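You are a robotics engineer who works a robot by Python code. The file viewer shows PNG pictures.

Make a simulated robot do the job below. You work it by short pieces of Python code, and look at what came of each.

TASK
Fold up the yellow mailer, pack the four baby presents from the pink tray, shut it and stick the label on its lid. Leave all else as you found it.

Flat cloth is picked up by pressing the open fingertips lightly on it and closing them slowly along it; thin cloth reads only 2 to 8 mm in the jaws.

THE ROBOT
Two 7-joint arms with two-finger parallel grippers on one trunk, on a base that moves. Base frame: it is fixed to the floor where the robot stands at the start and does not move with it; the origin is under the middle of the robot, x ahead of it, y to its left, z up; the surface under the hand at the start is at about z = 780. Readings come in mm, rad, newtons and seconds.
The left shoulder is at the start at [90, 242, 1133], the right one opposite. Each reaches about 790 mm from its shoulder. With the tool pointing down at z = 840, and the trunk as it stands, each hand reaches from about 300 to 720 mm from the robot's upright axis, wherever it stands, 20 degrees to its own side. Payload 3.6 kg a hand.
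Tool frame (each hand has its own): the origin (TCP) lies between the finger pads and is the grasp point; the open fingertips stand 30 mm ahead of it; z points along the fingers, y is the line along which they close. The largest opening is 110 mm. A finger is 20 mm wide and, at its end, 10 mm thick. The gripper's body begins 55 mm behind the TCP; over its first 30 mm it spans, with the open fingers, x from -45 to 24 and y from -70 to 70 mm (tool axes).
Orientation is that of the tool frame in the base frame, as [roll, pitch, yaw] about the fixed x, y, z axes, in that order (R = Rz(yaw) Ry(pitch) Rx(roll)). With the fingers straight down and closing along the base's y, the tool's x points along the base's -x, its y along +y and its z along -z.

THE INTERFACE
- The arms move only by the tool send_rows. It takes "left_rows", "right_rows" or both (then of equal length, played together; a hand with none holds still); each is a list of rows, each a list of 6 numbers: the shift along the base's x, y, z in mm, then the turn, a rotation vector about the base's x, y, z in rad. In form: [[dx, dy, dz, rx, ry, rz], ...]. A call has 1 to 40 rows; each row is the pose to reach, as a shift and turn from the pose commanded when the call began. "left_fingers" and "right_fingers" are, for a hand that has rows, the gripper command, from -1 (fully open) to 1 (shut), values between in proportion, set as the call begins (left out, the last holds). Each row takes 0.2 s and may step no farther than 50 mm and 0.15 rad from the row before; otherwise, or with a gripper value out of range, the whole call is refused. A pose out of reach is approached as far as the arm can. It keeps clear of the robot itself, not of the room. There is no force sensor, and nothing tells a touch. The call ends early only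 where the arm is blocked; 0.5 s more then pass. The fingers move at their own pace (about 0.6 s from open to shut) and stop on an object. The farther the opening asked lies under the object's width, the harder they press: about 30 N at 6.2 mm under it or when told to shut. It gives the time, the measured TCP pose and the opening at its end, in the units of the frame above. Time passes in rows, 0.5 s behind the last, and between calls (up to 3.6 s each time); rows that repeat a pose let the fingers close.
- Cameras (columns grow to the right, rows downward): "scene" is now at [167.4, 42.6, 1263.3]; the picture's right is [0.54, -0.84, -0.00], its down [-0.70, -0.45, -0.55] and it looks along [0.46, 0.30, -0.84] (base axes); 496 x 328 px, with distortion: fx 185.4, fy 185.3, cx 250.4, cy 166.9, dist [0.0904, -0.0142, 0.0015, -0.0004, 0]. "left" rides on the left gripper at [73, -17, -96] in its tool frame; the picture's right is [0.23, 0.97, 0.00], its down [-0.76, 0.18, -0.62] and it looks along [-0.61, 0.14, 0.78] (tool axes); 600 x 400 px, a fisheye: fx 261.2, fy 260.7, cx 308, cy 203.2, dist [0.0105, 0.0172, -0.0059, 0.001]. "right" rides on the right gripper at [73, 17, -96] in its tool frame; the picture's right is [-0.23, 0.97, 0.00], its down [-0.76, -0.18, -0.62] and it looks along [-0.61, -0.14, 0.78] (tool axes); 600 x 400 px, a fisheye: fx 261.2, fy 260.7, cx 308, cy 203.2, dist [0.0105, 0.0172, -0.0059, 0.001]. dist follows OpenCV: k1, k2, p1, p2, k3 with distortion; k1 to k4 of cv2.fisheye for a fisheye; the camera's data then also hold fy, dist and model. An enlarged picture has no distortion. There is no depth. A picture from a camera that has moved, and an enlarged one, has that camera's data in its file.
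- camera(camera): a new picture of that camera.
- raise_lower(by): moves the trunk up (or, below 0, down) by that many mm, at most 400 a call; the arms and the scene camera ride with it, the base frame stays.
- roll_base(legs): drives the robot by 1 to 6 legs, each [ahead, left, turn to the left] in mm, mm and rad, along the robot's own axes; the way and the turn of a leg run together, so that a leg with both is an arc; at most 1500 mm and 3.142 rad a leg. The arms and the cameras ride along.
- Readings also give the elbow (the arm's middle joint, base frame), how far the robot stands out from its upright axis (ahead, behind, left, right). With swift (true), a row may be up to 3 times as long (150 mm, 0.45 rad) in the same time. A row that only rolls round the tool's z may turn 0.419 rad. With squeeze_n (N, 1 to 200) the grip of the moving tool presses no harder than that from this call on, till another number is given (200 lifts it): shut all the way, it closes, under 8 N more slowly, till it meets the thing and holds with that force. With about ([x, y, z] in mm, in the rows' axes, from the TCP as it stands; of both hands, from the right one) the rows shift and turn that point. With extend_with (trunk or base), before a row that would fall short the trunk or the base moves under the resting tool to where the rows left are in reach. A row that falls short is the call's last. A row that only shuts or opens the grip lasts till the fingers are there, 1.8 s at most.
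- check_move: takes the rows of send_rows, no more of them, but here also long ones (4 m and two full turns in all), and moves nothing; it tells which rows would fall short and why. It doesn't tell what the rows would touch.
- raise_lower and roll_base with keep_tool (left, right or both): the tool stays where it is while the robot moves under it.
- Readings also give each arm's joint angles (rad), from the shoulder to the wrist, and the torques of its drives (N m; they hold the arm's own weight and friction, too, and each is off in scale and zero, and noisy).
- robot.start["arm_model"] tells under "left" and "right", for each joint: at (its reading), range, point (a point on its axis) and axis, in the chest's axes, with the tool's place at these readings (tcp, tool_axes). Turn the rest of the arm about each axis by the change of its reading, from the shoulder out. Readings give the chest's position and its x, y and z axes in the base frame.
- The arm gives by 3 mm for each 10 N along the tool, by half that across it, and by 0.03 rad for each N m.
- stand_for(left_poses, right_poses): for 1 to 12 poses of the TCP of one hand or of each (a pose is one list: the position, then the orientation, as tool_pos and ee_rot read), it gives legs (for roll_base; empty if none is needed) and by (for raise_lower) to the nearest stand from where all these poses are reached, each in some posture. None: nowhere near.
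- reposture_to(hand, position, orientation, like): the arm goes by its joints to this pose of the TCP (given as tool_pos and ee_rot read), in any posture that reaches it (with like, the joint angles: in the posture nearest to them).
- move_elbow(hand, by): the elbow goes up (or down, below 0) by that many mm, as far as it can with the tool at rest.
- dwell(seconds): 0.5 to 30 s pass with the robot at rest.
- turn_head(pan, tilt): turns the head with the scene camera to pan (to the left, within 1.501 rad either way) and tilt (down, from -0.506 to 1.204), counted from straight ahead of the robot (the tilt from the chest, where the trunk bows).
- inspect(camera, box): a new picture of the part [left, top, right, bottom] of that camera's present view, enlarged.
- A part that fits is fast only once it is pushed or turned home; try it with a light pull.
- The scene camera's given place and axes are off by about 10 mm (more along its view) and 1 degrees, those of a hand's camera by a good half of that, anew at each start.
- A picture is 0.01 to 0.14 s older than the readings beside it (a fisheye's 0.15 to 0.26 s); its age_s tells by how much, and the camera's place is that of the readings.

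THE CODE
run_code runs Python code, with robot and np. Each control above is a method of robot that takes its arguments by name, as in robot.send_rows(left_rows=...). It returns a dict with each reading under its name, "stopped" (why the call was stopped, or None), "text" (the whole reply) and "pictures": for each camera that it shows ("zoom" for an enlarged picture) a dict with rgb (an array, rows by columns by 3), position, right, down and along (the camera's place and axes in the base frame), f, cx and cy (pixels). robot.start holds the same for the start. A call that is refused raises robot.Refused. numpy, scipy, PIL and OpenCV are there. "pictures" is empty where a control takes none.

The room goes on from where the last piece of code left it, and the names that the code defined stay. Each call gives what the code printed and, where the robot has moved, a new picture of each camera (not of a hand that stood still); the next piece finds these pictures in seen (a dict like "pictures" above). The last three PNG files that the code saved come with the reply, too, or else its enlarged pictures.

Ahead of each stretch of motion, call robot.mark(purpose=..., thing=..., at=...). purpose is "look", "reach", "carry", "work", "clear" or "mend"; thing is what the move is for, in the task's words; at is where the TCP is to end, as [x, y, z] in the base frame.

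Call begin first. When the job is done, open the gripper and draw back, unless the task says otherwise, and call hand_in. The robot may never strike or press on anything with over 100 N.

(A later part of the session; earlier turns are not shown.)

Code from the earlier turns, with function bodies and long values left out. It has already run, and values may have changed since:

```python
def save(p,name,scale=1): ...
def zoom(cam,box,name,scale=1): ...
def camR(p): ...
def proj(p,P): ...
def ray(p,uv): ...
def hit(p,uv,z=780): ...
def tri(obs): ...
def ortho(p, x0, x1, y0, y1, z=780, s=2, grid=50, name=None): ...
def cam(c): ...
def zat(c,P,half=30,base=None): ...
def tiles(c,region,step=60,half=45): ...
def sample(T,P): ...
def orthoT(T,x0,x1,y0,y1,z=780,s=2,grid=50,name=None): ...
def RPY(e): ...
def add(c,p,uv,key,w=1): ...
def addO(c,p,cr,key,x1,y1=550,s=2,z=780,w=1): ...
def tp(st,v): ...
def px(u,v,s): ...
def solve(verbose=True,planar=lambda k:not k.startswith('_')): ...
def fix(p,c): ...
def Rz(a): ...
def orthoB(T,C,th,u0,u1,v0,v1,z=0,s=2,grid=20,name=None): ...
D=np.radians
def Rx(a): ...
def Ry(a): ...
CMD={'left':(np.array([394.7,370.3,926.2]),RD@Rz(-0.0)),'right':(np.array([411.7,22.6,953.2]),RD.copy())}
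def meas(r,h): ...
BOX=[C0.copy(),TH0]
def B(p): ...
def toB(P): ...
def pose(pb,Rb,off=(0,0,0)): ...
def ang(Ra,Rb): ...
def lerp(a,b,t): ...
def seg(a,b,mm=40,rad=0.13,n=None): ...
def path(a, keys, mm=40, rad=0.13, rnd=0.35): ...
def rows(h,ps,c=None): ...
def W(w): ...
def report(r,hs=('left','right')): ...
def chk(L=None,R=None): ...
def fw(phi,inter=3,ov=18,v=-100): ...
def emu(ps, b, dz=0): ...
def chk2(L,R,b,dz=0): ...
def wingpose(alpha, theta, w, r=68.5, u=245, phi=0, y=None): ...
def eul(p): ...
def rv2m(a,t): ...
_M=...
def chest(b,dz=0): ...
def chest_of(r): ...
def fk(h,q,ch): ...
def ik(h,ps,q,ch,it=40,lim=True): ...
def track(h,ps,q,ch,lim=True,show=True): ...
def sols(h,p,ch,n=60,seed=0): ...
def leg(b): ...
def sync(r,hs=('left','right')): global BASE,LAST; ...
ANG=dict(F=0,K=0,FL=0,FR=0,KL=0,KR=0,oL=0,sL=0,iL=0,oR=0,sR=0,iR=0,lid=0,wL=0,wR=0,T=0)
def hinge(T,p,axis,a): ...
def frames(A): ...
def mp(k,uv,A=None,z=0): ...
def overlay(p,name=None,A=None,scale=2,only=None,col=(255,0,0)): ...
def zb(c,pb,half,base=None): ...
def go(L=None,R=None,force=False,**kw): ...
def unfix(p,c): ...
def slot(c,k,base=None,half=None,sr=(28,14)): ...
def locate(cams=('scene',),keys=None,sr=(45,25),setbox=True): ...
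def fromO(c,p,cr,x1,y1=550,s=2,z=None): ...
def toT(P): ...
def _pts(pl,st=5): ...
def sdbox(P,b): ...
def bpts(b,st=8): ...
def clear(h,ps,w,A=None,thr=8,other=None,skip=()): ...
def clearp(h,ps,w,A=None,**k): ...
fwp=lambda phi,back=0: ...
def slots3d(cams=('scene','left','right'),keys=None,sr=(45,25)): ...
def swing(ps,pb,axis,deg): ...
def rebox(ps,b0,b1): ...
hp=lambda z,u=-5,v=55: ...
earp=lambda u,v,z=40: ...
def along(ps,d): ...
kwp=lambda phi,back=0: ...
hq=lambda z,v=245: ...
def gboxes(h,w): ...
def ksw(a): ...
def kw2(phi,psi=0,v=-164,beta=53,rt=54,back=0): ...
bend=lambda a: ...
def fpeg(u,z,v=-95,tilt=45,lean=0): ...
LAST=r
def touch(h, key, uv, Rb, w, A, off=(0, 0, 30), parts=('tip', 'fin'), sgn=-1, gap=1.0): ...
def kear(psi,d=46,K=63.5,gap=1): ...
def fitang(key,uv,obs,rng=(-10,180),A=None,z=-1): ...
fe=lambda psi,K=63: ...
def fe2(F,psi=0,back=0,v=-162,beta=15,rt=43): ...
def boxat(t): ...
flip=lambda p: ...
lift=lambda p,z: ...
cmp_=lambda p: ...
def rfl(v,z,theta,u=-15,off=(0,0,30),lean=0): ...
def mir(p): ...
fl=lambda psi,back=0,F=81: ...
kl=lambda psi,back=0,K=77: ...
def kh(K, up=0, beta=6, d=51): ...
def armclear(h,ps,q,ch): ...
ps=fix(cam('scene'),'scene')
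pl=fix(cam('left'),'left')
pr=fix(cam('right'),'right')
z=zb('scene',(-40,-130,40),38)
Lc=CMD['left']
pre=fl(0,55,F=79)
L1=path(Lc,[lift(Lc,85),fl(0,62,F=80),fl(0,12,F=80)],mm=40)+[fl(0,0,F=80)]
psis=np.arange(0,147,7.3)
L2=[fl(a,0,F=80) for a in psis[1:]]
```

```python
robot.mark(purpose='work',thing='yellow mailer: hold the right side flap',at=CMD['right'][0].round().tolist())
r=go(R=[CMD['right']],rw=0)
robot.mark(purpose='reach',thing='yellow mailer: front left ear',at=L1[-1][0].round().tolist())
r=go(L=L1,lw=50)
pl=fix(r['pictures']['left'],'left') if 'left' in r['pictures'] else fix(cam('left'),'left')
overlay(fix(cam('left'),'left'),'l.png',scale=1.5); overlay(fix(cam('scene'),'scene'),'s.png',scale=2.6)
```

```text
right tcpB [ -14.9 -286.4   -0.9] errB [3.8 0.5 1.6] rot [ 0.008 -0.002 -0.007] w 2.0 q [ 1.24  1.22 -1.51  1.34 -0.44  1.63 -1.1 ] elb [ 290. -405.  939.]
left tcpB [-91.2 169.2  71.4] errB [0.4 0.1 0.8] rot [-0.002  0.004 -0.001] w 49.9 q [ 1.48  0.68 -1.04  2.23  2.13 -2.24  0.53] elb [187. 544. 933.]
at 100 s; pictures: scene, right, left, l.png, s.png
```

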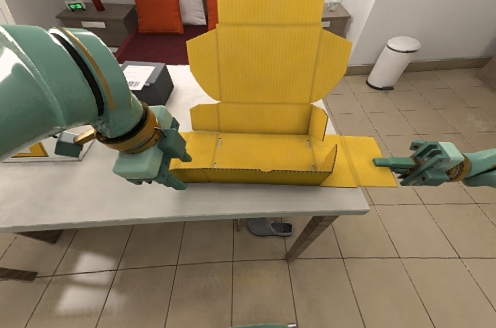

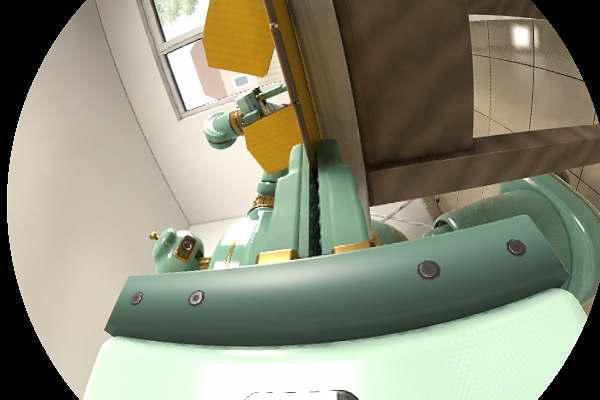

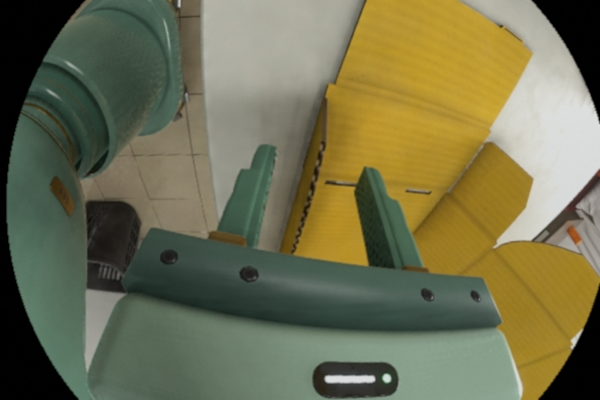

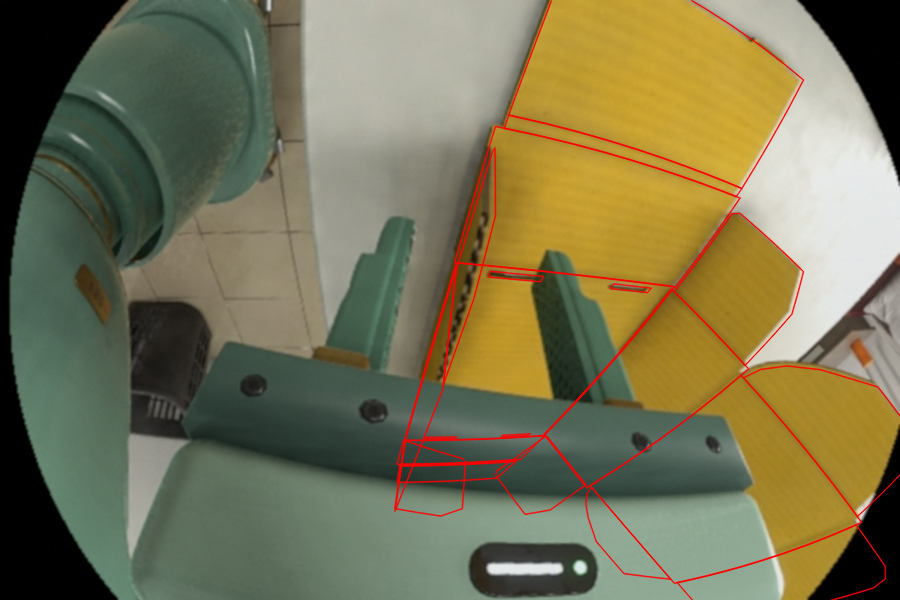

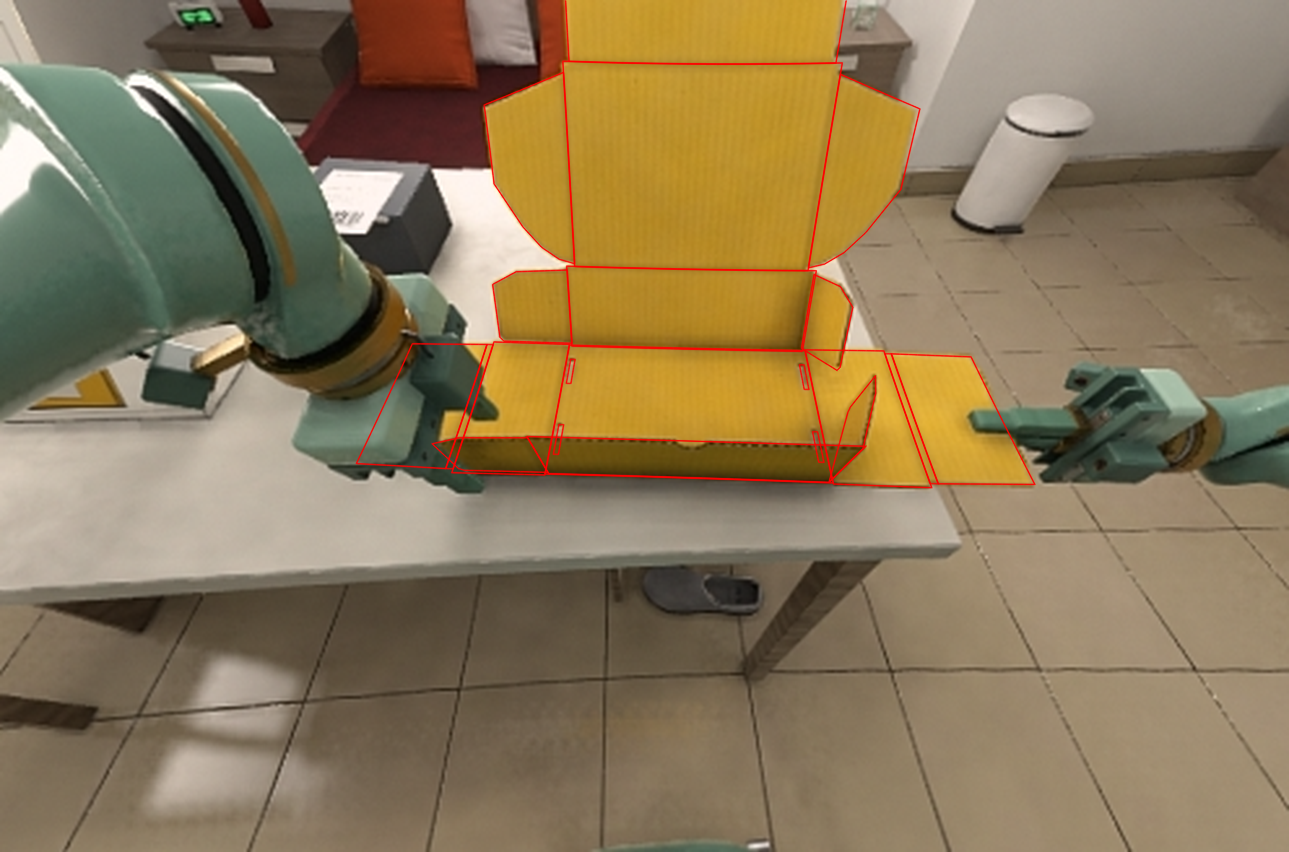

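```python
robot.mark(purpose='work',thing='yellow mailer: fold the front left ear in',at=L2[-1][0].round().tolist())
r=go(L=[CMD['left']],lw=0)
r=go(L=L2)
print(r['left_joint torques'])
ANG['FL']=146; ANG['F']=80
overlay(fix(cam('left'),'left'),'l.png',scale=1.5); overlay(fix(cam('scene'),'scene'),'s.png',scale=2.6)
```

```text
left tcpB [-90.5 169.   70.4] errB [ 1.1 -0.1 -0.2] rot [-0.     0.006 -0.001] w 2.5 q [ 1.48  0.68 -1.04  2.23  2.13 -2.24  0.52] elb [186. 544. 931.]
left tcpB [-63.7  79.5  75.2] errB [ 0.8  0.3 -0.1] rot [ 0.004  0.004 -0.004] w 2.5 q [ 1.75  0.27 -1.34  1.87  2.33 -2.45 -1.71] elb [279. 443. 981.]
[14.14, -1.27, 5.87, -0.05, -0.13, -0.2, -0.02]
at 106 s; pictures: scene, left, l.png, s.png
```

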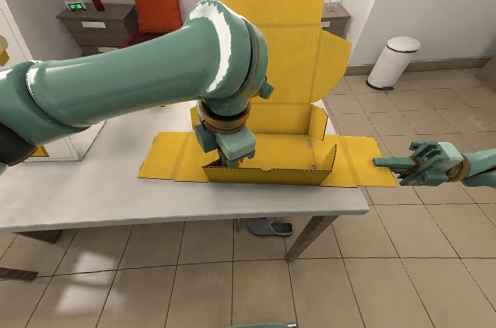

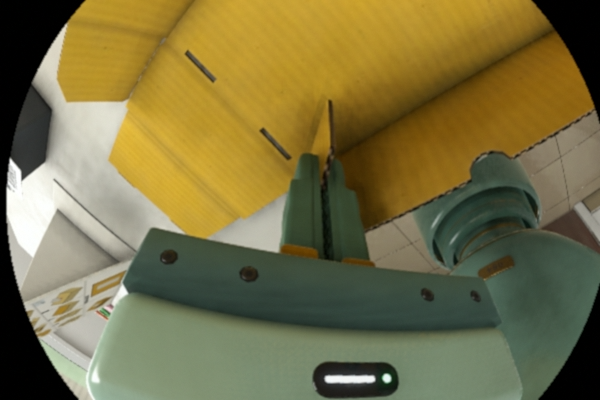

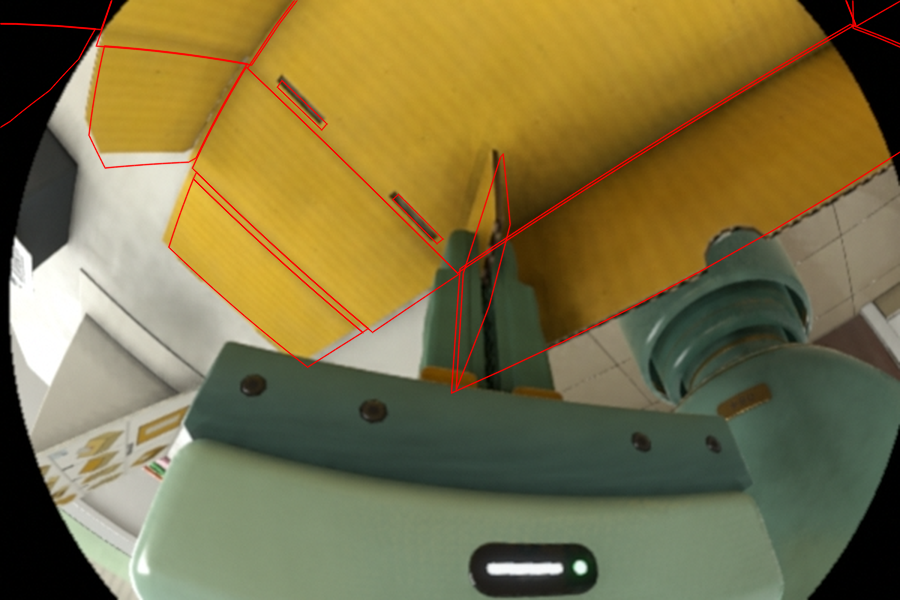

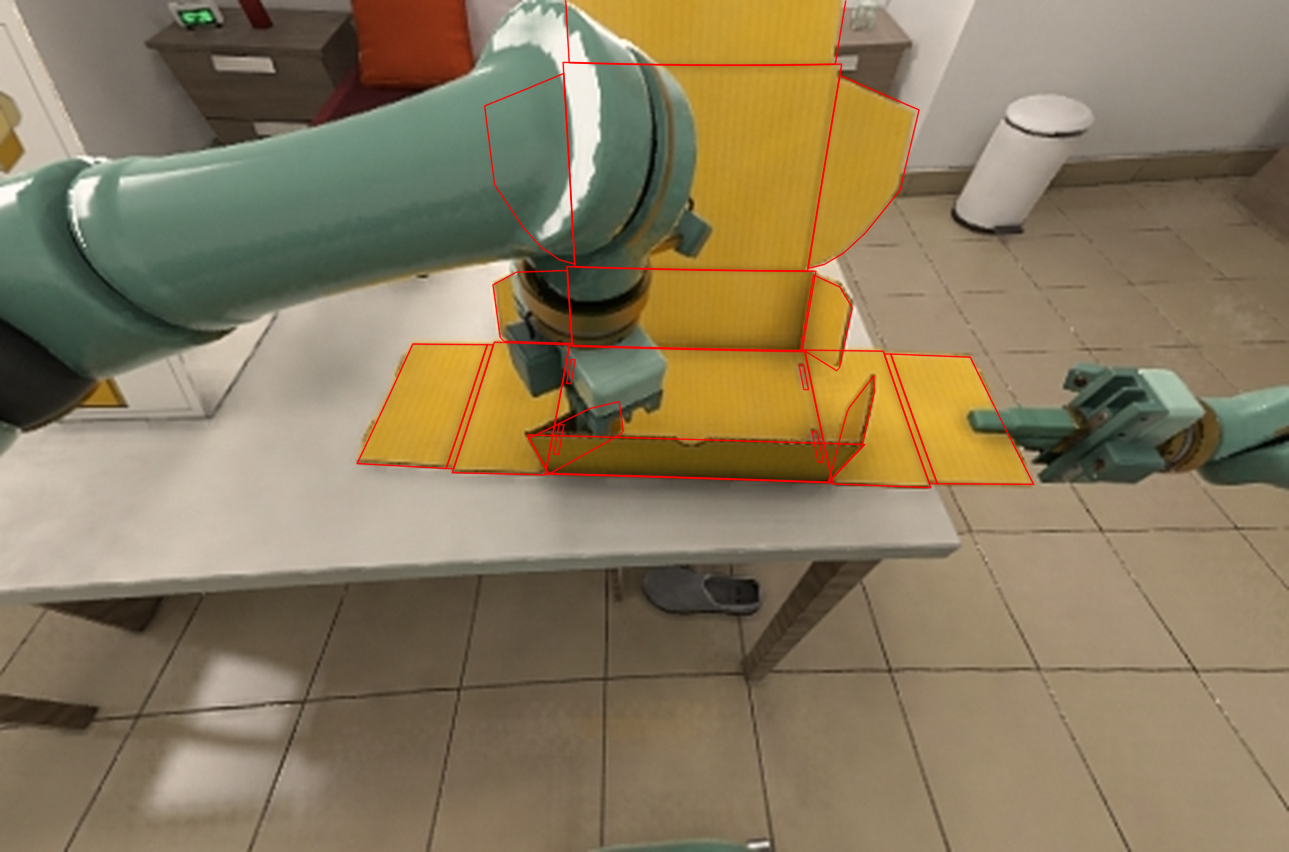

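```python
Lb=[fl(a,0,F=80) for a in np.linspace(146,108,6)[1:]]
k0=kl(0,0,77)
print(toB(k0[0]).round(),(Rz(-BOX[1])@k0[1]).round(2))
A1=dict(ANG,FL=85,F=79)
e77=Rz(BOX[1])@np.array([np.cos(D(77)),0,np.sin(D(77))])
kpre=(k0[0]+e77*45-k0[1][:,2]*8,k0[1])
L3=path(Lb[-1],[fl(100,52,F=80),kpre,k0],mm=40,rad=0.14)
for p in L3: print(toB(p[0]).round(),(Rz(-BOX[1])@p[1])[:,2].round(2))
clearp('left',L3,50,A=A1,thr=6)
q=LAST['left_joint angles']; ch=chest_of(LAST)
print(armclear('left',Lb+L3,q,ch))
ps=np.linspace(0,140,20)[1:]
L4=[kl(a,0,77) for a in ps]
clearp('left',L4,2,A=[dict(A1,K=77,KL=a) for a in ps],skip=('KL',),thr=6)
r=chk(L=(Lb+L3+L4)[::2])
```

```text
[ 95. 193.  67.] [[-0.16  0.97 -0.16]
 [ 0.72 -0.   -0.69]
 [-0.68 -0.22 -0.7 ]]
[-46. 109. 117.] [ 0.04  0.03 -1.  ]
[-38. 115. 129.] [-0.01  0.   -1.  ]
[-28. 121. 129.] [-0.06 -0.03 -1.  ]
[-18. 127. 128.] [-0.11 -0.07 -0.99]
[ -7. 133. 127.] [-0.16 -0.11 -0.98]
[  3. 139. 126.] [-0.2  -0.16 -0.97]
[ 13. 145. 125.] [-0.23 -0.21 -0.95]
[ 24. 151. 124.] [-0.25 -0.27 -0.93]
[ 34. 156. 123.] [-0.27 -0.33 -0.91]
[ 44. 162. 122.] [-0.28 -0.38 -0.88]
[ 54. 168. 121.] [-0.28 -0.44 -0.85]
[ 65. 174. 120.] [-0.27 -0.5  -0.82]
[ 75. 180. 119.] [-0.26 -0.55 -0.79]
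[ 85. 186. 118.] [-0.23 -0.6  -0.76]
[ 95. 192. 117.] [-0.2  -0.65 -0.73]
[103. 197. 104.] [-0.16 -0.69 -0.7 ]
[ 95. 193.  67.] [-0.16 -0.69 -0.7 ]
[217, 217, 218, 218, 219, 234, 241, 240, 237, 233, 226, 217, 207, 195, 182, 168, 154, 140, 126, 112, 99, 97]
left hand would fall short: row 14, 15, 16, 17, 18, 19, 20, 21 (row 14: joint 6, 7 at its end (1 is at the shoulder); short by 4.0 mm and 2.094 rad; another posture of the arm reaches the last pose; with extend_with the robot looks for a place from which the rows are in reach)
at 106 s; pictures: scene
```

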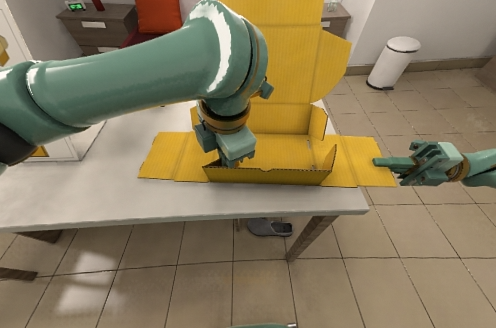

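```python
print(_M['left']['rng'])
_=track('left',(Lb+L3+L4),np.array(q),ch,lim=False)
```

```text
[[-1.15192  2.96706]
 [-0.40143  2.56563]
 [-2.56563  2.56563]
 [ 0.03491  2.51327]
 [-2.86234  2.86234]
 [-2.86234  2.86234]
 [-3.00197  3.00197]]
0 [ 1.76  0.29 -1.34  1.86  2.32 -2.41 -1.63] err 0.0 elbow [277. 447. 986.] wrist [ 381.  183. 1046.]
1 [ 1.77  0.31 -1.34  1.84  2.31 -2.37 -1.56] err 0.0 elbow [275. 452. 988.] wrist [ 386.  192. 1048.]
2 [ 1.78  0.33 -1.35  1.83  2.3  -2.33 -1.47] err 0.0 elbow [272. 458. 991.] wrist [ 391.  200. 1049.]
3 [ 1.79  0.35 -1.35  1.83  2.29 -2.3  -1.39] err 0.0 elbow [269. 464. 994.] wrist [ 394.  210. 1049.]
4 [ 1.79  0.38 -1.36  1.83  2.28 -2.26 -1.31] err 0.0 elbow [265. 471. 996.] wrist [ 397.  220. 1050.]
5 [ 1.9   0.39 -1.36  1.82  2.39 -2.25 -1.21] err 0.0 elbow [ 263.  476. 1028.] wrist [ 397.  226. 1088.]
6 [ 1.94  0.4  -1.37  1.75  2.45 -2.23 -1.16] err 0.0 elbow [ 261.  479. 1039.] wrist [ 411.  239. 1100.]
7 [ 1.94  0.41 -1.38  1.68  2.49 -2.21 -1.13] err 0.0 elbow [ 259.  481. 1040.] wrist [ 429.  254. 1101.]
8 [ 1.94  0.42 -1.39  1.6   2.53 -2.19 -1.09] err 0.0 elbow [ 258.  483. 1040.] wrist [ 447.  271. 1098.]
9 [ 1.94  0.42 -1.4   1.53  2.56 -2.17 -1.06] err 0.0 elbow [ 258.  484. 1040.] wrist [ 463.  288. 1095.]
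10 [ 1.94  0.43 -1.41  1.45  2.6  -2.16 -1.02] err 0.0 elbow [ 257.  485. 1039.] wrist [ 479.  306. 1092.]
11 [ 1.94  0.43 -1.42  1.38  2.64 -2.14 -0.99] err 0.0 elbow [ 257.  485. 1038.] wrist [ 492.  324. 1087.]
12 [ 1.94  0.43 -1.43  1.3   2.67 -2.12 -0.95] err 0.0 elbow [ 257.  485. 1036.] wrist [ 505.  343. 1082.]
13 [ 1.93  0.43 -1.44  1.23  2.71 -2.1  -0.91] err 0.0 elbow [ 257.  485. 1035.] wrist [ 515.  361. 1077.]
14 [ 1.93  0.43 -1.44  1.15  2.75 -2.09 -0.86] err 0.0 elbow [ 258.  485. 1033.] wrist [ 525.  380. 1071.]
15 [ 1.92  0.42 -1.45  1.08  2.78 -2.07 -0.82] err 0.0 elbow [ 258.  484. 1031.] wrist [ 532.  398. 1065.]
16 [ 1.91  0.42 -1.46  1.01  2.81 -2.05 -0.77] err 0.0 elbow [ 258.  484. 1029.] wrist [ 538.  416. 1058.]
17 [ 1.91  0.42 -1.46  0.94  2.84 -2.02 -0.72] err 0.0 elbow [ 259.  483. 1026.] wrist [ 543.  433. 1051.]
18 [ 1.9   0.42 -1.46  0.88  2.87 -2.   -0.67] err 0.0 elbow [ 259.  482. 1024.] wrist [ 546.  450. 1045.]
19 [ 1.89  0.42 -1.47  0.83  2.89 -1.97 -0.62] err 0.0 elbow [ 260.  482. 1021.] wrist [ 548.  465. 1037.]
20 [ 1.86  0.43 -1.47  0.81  2.88 -1.89 -0.59] err 0.0 elbow [ 257.  485. 1012.] wrist [ 546.  477. 1019.]
21 [ 1.79  0.46 -1.47  0.89  2.81 -1.79 -0.64] err 0.0 elbow [250. 494. 992.] wrist [539. 472. 982.]
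22 [ 1.8   0.57 -1.49  1.11  2.7  -1.59 -0.54] err 0.0 elbow [229. 520. 995.] wrist [514. 467. 988.]
23 [ 1.82  0.65 -1.52  1.29  2.57 -1.41 -0.42] err 0.0 elbow [ 212.  539. 1001.] wrist [489. 458. 993.]
24 [ 1.85  0.72 -1.56  1.44  2.45 -1.26 -0.28] err 0.0 elbow [ 198.  552. 1009.] wrist [467. 446. 999.]
25 [ 1.9   0.76 -1.62  1.57  2.31 -1.14 -0.1 ] err 0.0 elbow [ 187.  561. 1019.] wrist [ 446.  431. 1004.]
26 [ 1.95  0.78 -1.68  1.69  2.15 -1.04  0.12] err 0.0 elbow [ 181.  565. 1031.] wrist [ 427.  414. 1009.]
27 [ 2.02  0.79 -1.76  1.79  1.99 -0.97  0.38] err 0.0 elbow [ 179.  566. 1045.] wrist [ 410.  394. 1014.]
28 [ 2.08  0.77 -1.82  1.87  1.83 -0.96  0.66] err 0.0 elbow [ 182.  562. 1059.] wrist [ 396.  372. 1018.]
29 [ 2.14  0.73 -1.87  1.93  1.69 -0.98  0.95] err 0.0 elbow [ 188.  555. 1073.] wrist [ 385.  348. 1021.]
30 [ 2.18  0.68 -1.91  1.97  1.6  -1.05  1.23] err 0.0 elbow [ 198.  543. 1085.] wrist [ 377.  323. 1024.]
31 [ 2.22  0.61 -1.94  1.99  1.56 -1.14  1.48] err 0.0 elbow [ 211.  527. 1098.] wrist [ 372.  298. 1026.]
32 [ 2.26  0.52 -1.97  1.99  1.56 -1.23  1.7 ] err 0.0 elbow [ 225.  507. 1110.] wrist [ 370.  271. 1027.]
33 [ 2.29  0.43 -2.    1.97  1.6  -1.31  1.9 ] err 0.0 elbow [ 238.  484. 1123.] wrist [ 372.  245. 1028.]
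34 [ 2.32  0.33 -2.03  1.92  1.67 -1.39  2.06] err 0.0 elbow [ 250.  457. 1134.] wrist [ 377.  219. 1028.]
35 [ 2.35  0.23 -2.05  1.86  1.76 -1.46  2.2 ] err 0.0 elbow [ 261.  428. 1143.] wrist [ 385.  194. 1027.]
36 [ 2.36  0.14 -2.08  1.77  1.86 -1.52  2.31] err 0.0 elbow [ 269.  399. 1149.] wrist [ 396.  170. 1025.]
37 [ 2.37  0.04 -2.11  1.67  1.97 -1.57  2.4 ] err 0.0 elbow [ 275.  370. 1151.] wrist [ 410.  148. 1022.]
38 [ 2.37 -0.05 -2.14  1.56  2.08 -1.63  2.47] err 0.0 elbow [ 281.  342. 1149.] wrist [ 427.  128. 1019.]
39 [ 2.36 -0.14 -2.18  1.42  2.2  -1.7   2.53] err 0.0 elbow [ 285.  315. 1143.] wrist [ 446.  110. 1016.]
40 [ 2.34 -0.23 -2.23  1.26  2.33 -1.79  2.58] err 0.0 elbow [ 289.  289. 1131.] wrist [ 467.   95. 1011.]
at 106 s; pictures: none, as the robot has not moved
```

```python
robot.dwell(seconds=2.5)
r=go(L=Lb,quiet=True)
robot.mark(purpose='reach',thing='yellow mailer: back left ear',at=L3[-1][0].round().tolist())
r=go(L=[CMD['left']],lw=54,quiet=True)
r=go(L=L3)
ANG['FL']=82; ANG['F']=79
overlay(fix(cam('left'),'left'),'l.png',scale=1.5); overlay(fix(cam('scene'),'scene'),'s.png',scale=2.6)
print(robot.check_move(left_rows=rows('left',L4))['text'])
```

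```text
left tcpB [ 96.4 191.6  68.7] errB [ 1.8 -1.2  1.9] rot [-0.002 -0.001 -0.005] w 53.5 q [ 1.64  0.42 -1.09  0.89  2.6  -1.98 -0.47] elb [250. 484. 956.]
every row is in reach
at 114 s; pictures: scene, left, l.png, s.png
```

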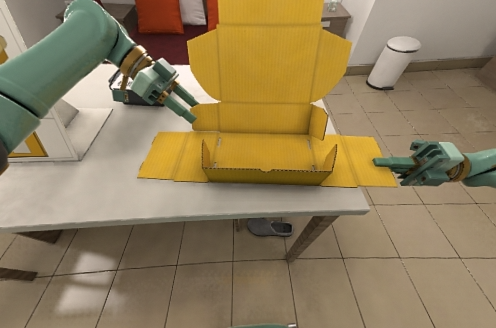

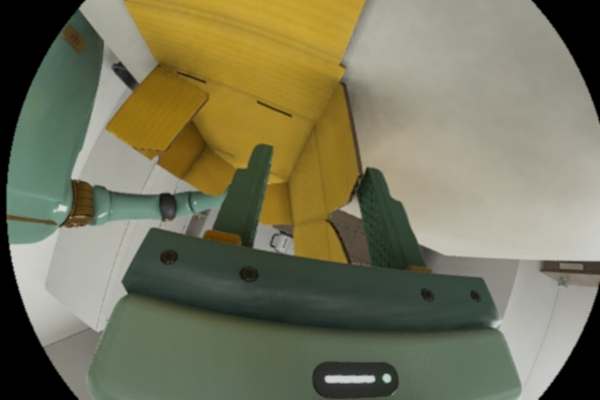

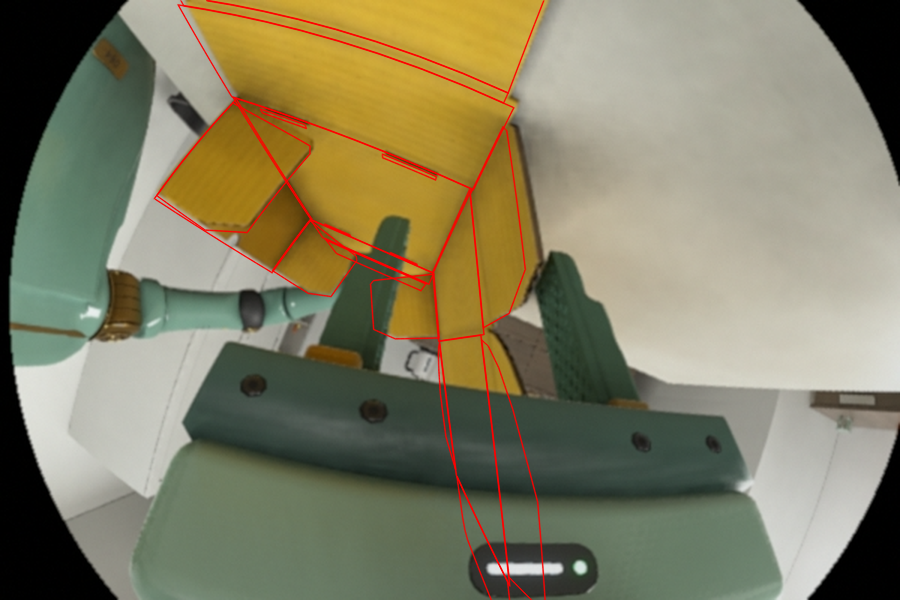

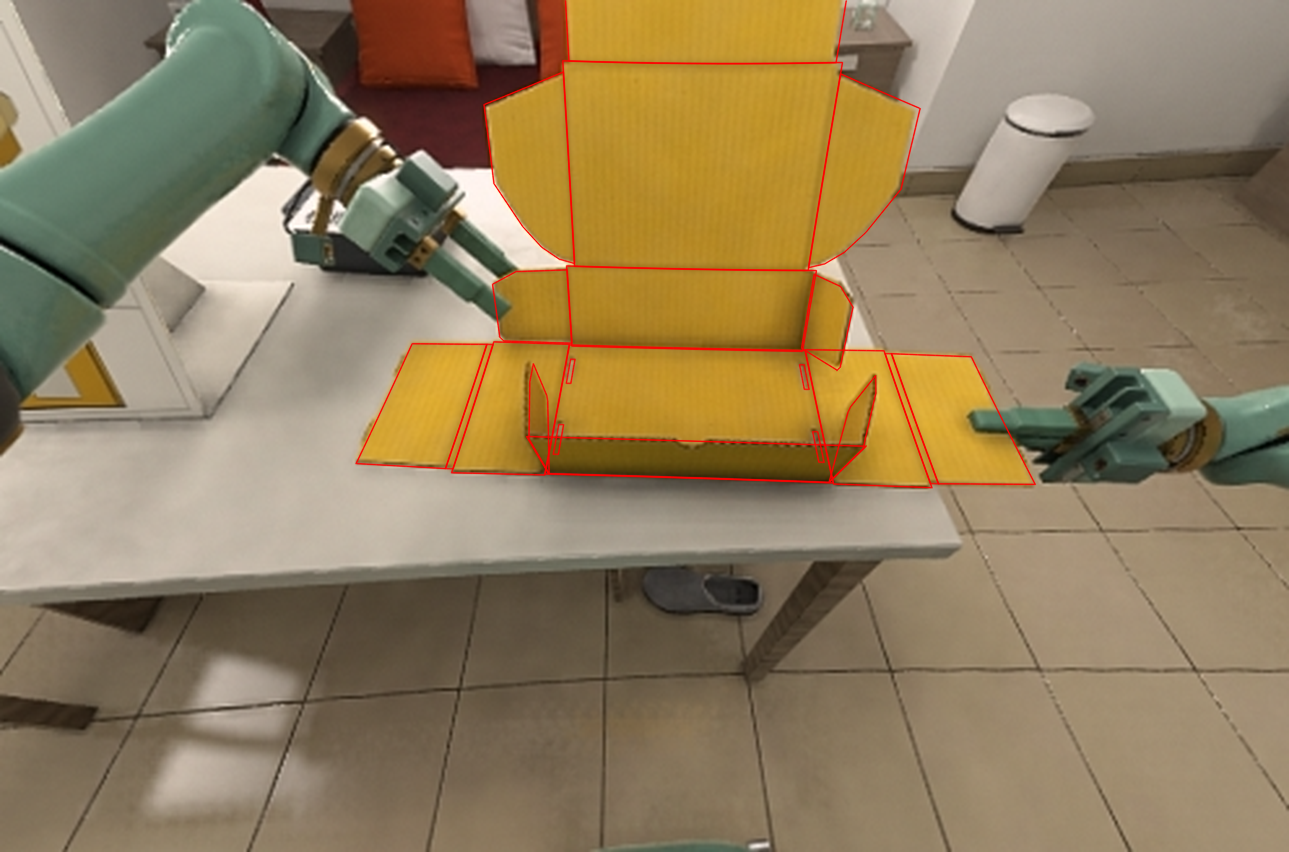

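```python
ANG['FL']=80
robot.mark(purpose='work',thing='yellow mailer: fold the back left ear in',at=L4[-1][0].round().tolist())
r=go(L=[CMD['left']],lw=0)
r=go(L=L4)
print(r['left_joint torques'])
ANG['KL']=140; ANG['K']=77
overlay(fix(cam('left'),'left'),'l.png',scale=1.5); overlay(fix(cam('scene'),'scene'),'s.png',scale=2.6)
```

```text
left tcpB [ 94.3 193.6  68.2] errB [-0.4  0.7  1.4] rot [-0.003  0.001 -0.004] w 2.1 q [ 1.64  0.42 -1.09  0.89  2.6  -1.98 -0.47] elb [250. 484. 956.]
left tcpB [51.2 64.2 79.5] errB [2.2 0.  2.2] rot [ 0.003 -0.003 -0.003] w 2.0 q [ 2.12 -0.12 -1.9   1.26  2.19 -2.18  2.79] elb [ 306.  323. 1078.]
[12.63, 2.02, 3.07, -2.25, -0.03, -0.46, -0.05]
at 119 s; pictures: scene, left, l.png, s.png
```

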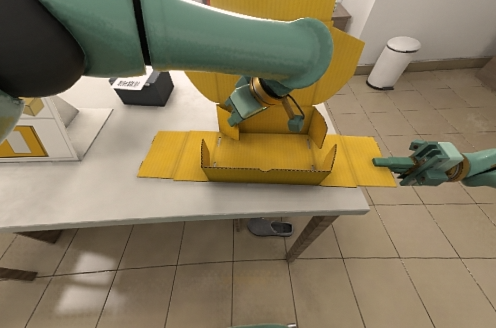

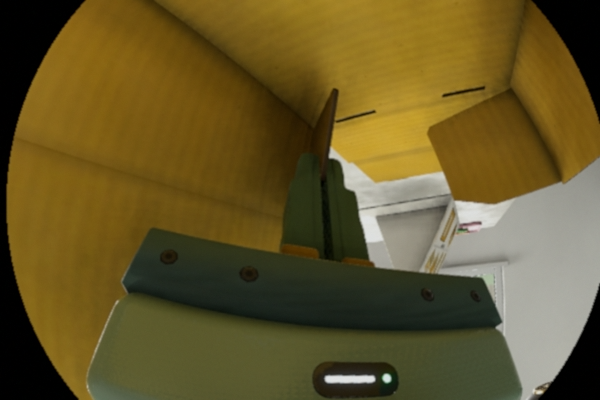

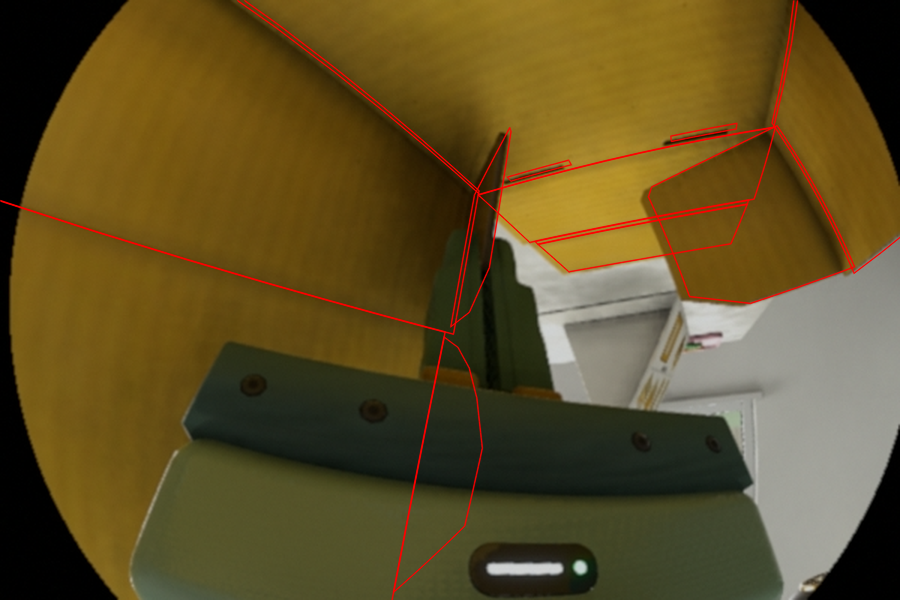

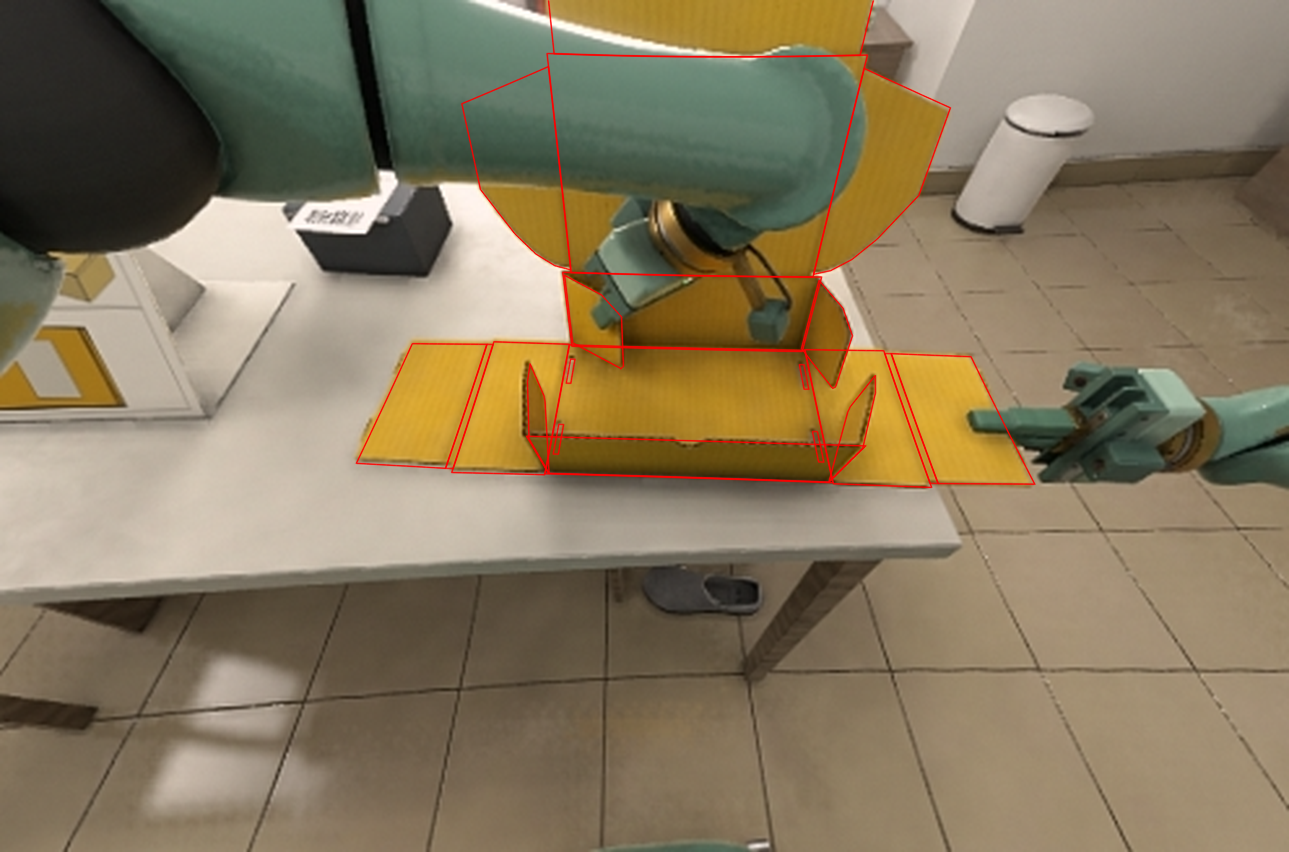

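```python
Lc2=[kl(a,0,k) for a,k in zip(np.linspace(140,90,8)[1:],np.linspace(77,66,8)[1:])]
A2=dict(ANG,KL=80,K=62)
L5=seg(Lc2[-1],kh(63),rad=0.14)
for p in L5: print(toB(p[0]).round(),(Rz(-BOX[1])@p[1])[:,2].round(2))
clearp('left',L5,34,A=dict(A2,KL=84),thr=6)
L6=[kh(k) for k in (69,75,81,87)]
clearp('left',L6,2,A=[dict(A2,KL=90,K=k) for k in (69,75,81,87)],thr=6,skip=('KL',))
r=chk(L=Lc2+L5+L6)
_=track('left',Lc2+L5+L6,np.array(LAST['left_joint angles']),chest_of(LAST))
```

```text
[ 41. 120.  84.] [ 0.21 -0.   -0.98]
[ 41. 120.  75.] [ 0.08 -0.   -1.  ]
[ 42. 120.  67.] [-0.05 -0.   -1.  ]
[ 42. 120.  59.] [-0.18 -0.   -0.98]
[ 42. 120.  50.] [-0.31 -0.   -0.95]
2 [('floor', 'tip+', 5.3), ('oL', 'tip+', 5.3)]
3 [('floor', 'tip+', -0.9), ('oL', 'tip+', -1.0), ('table', 'tip+', 1.0)]
every row is in reach
0 [ 2.11 -0.03 -1.85  1.39  2.11 -2.15  2.71] err 0.0 elbow [ 302.  351. 1077.] wrist [ 453.  111. 1018.]
1 [ 2.09  0.05 -1.79  1.49  2.05 -2.11  2.6 ] err 0.0 elbow [ 299.  377. 1073.] wrist [ 441.  129. 1025.]
2 [ 2.06  0.13 -1.73  1.58  1.98 -2.08  2.48] err 0.0 elbow [ 294.  402. 1065.] wrist [ 432.  149. 1032.]
3 [ 2.02  0.22 -1.66  1.65  1.93 -2.04  2.33] err 0.0 elbow [ 287.  426. 1056.] wrist [ 425.  172. 1038.]
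4 [ 1.98  0.29 -1.59  1.7   1.89 -2.    2.18] err 0.0 elbow [ 278.  448. 1044.] wrist [ 421.  196. 1044.]
5 [ 1.93  0.36 -1.52  1.73  1.86 -1.95  2.  ] err 0.0 elbow [ 269.  467. 1031.] wrist [ 420.  221. 1049.]
6 [ 1.88  0.42 -1.45  1.74  1.86 -1.9   1.82] err 0.0 elbow [ 259.  484. 1019.] wrist [ 422.  247. 1052.]
7 [ 1.89  0.39 -1.45  1.63  2.   -1.94  1.76] err 0.0 elbow [ 265.  474. 1019.] wrist [ 446.  251. 1051.]
8 [ 1.89  0.34 -1.47  1.5   2.13 -1.99  1.71] err 0.0 elbow [ 272.  463. 1020.] wrist [ 471.  255. 1046.]
9 [ 1.89  0.29 -1.49  1.36  2.27 -2.05  1.67] err 0.0 elbow [ 279.  449. 1019.] wrist [ 496.  259. 1038.]
10 [ 1.89  0.23 -1.52  1.21  2.42 -2.14  1.63] err 0.0 elbow [ 287.  431. 1017.] wrist [ 521.  262. 1027.]
11 [ 1.88  0.16 -1.56  1.03  2.58 -2.24  1.6 ] err 0.0 elbow [ 294.  410. 1015.] wrist [ 546.  266. 1013.]
12 [ 1.86  0.23 -1.53  1.2   2.42 -2.13  1.62] err 0.0 elbow [ 287.  431. 1011.] wrist [ 522.  263. 1014.]
13 [ 1.85  0.29 -1.51  1.36  2.28 -2.04  1.65] err 0.0 elbow [ 279.  448. 1005.] wrist [ 498.  259. 1012.]
14 [ 1.82  0.34 -1.5   1.49  2.14 -1.96  1.69] err 0.0 elbow [271. 462. 999.] wrist [ 474.  255. 1008.]
15 [ 1.8   0.38 -1.5   1.61  2.   -1.9   1.73] err 0.0 elbow [264. 473. 993.] wrist [ 451.  252. 1002.]
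at 119 s; pictures: scene
```

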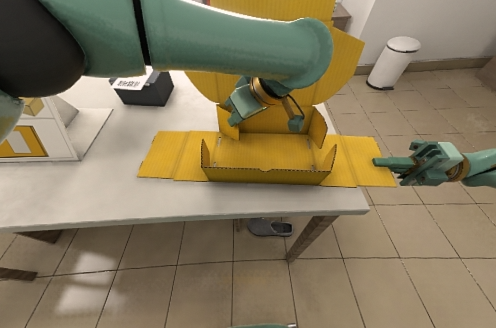

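```python
robot.dwell(seconds=2.5)
r=go(L=Lc2,quiet=True)
robot.mark(purpose='reach',thing='yellow mailer: deeper hold on the back left ear',at=L5[-1][0].round().tolist())
r=go(L=[CMD['left']],lw=32,quiet=True)
r=go(L=L5)
ANG['KL']=80; ANG['K']=62
overlay(fix(cam('left'),'left'),'l.png',scale=1.5); overlay(fix(cam('scene'),'scene'),'s.png',scale=2.6)
```

```text
left tcpB [ 42.3 120.4  50.8] errB [-0.2  0.4  0.7] rot [-0.     0.003 -0.003] w 32.1 q [ 1.88  0.16 -1.57  1.02  2.58 -2.24  1.59] elb [ 294.  412. 1018.]
at 125 s; pictures: scene, left, l.png, s.png
```

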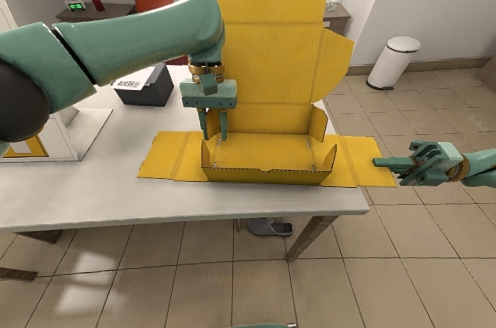

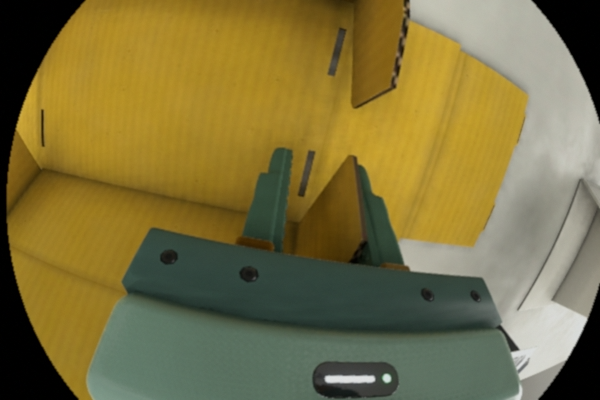

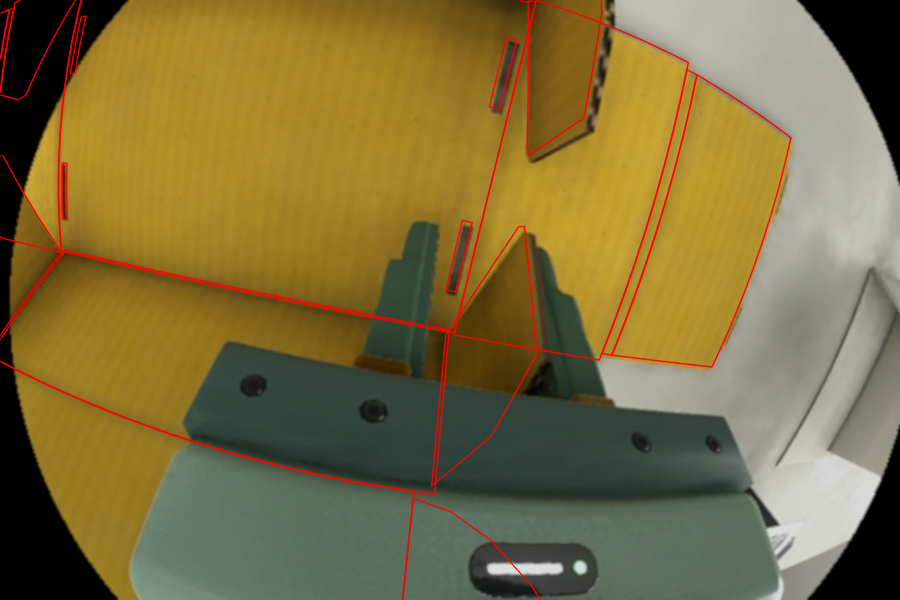

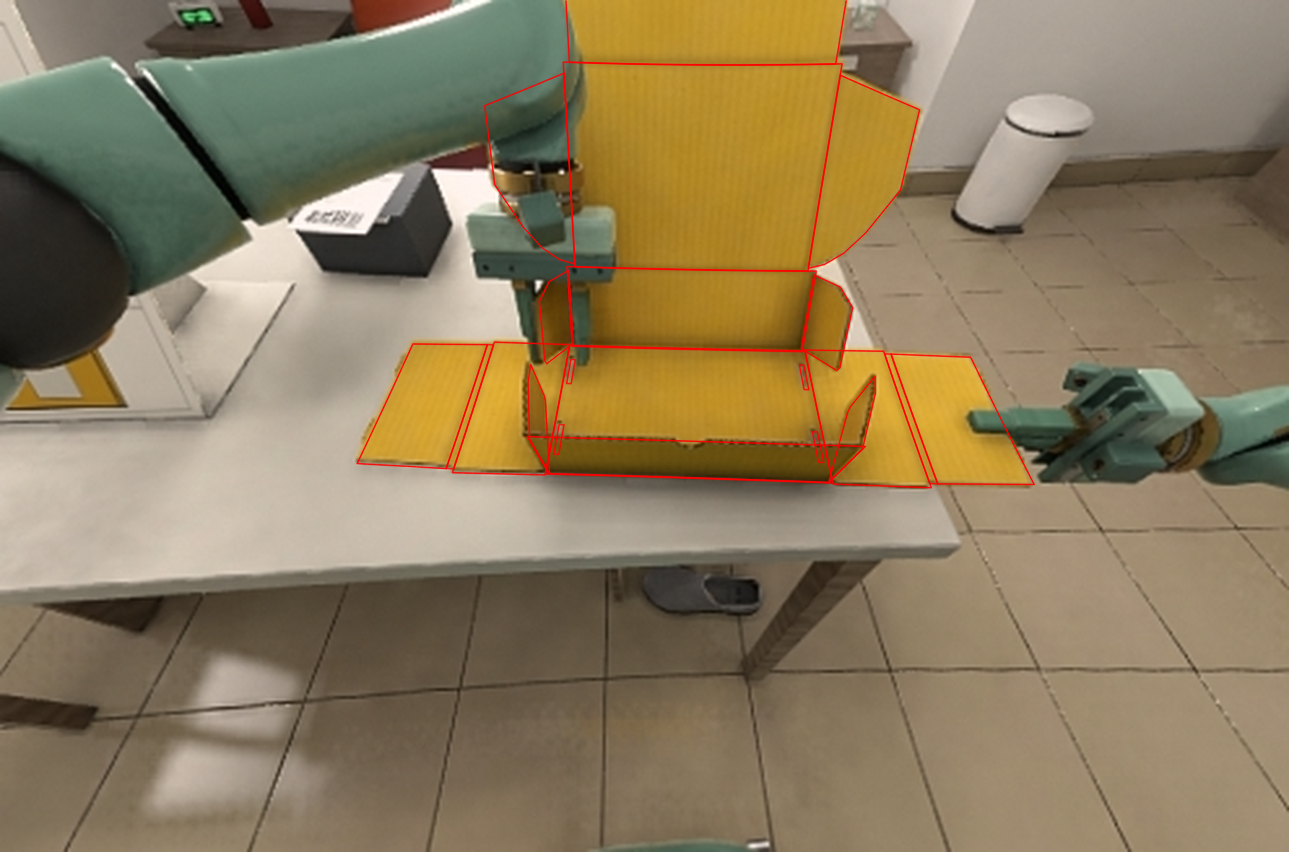

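```python
L6=[kh(k) for k in (69,75,81,86.5)]; L6.append(lift(L6[-1],-7))
robot.mark(purpose='work',thing='yellow mailer: hold the back wall upright',at=L6[-1][0].round().tolist())
r=go(L=[CMD['left']],lw=0,quiet=True)
r=go(L=L6)
print(r['left_joint torques'])
ANG['KL']=90; ANG['K']=87
overlay(fix(cam('left'),'left'),'l.png',scale=1.5); overlay(fix(cam('scene'),'scene'),'s.png',scale=2.6); overlay(fix(cam('right'),'right'),'r.png',scale=1.5)
```

```text
left tcpB [ 26.3 120.4  31.7] errB [1.2 0.4 7.4] rot [-0.002  0.009 -0.003] w 2.8 q [ 1.79  0.37 -1.49  1.58  2.01 -1.92  1.72] elb [263. 468. 993.]
[8.92, 0.2, 1.42, 0.35, -0.3, 0.08, 0.13]
at 127 s; pictures: scene, left, l.png, s.png, r.png
```

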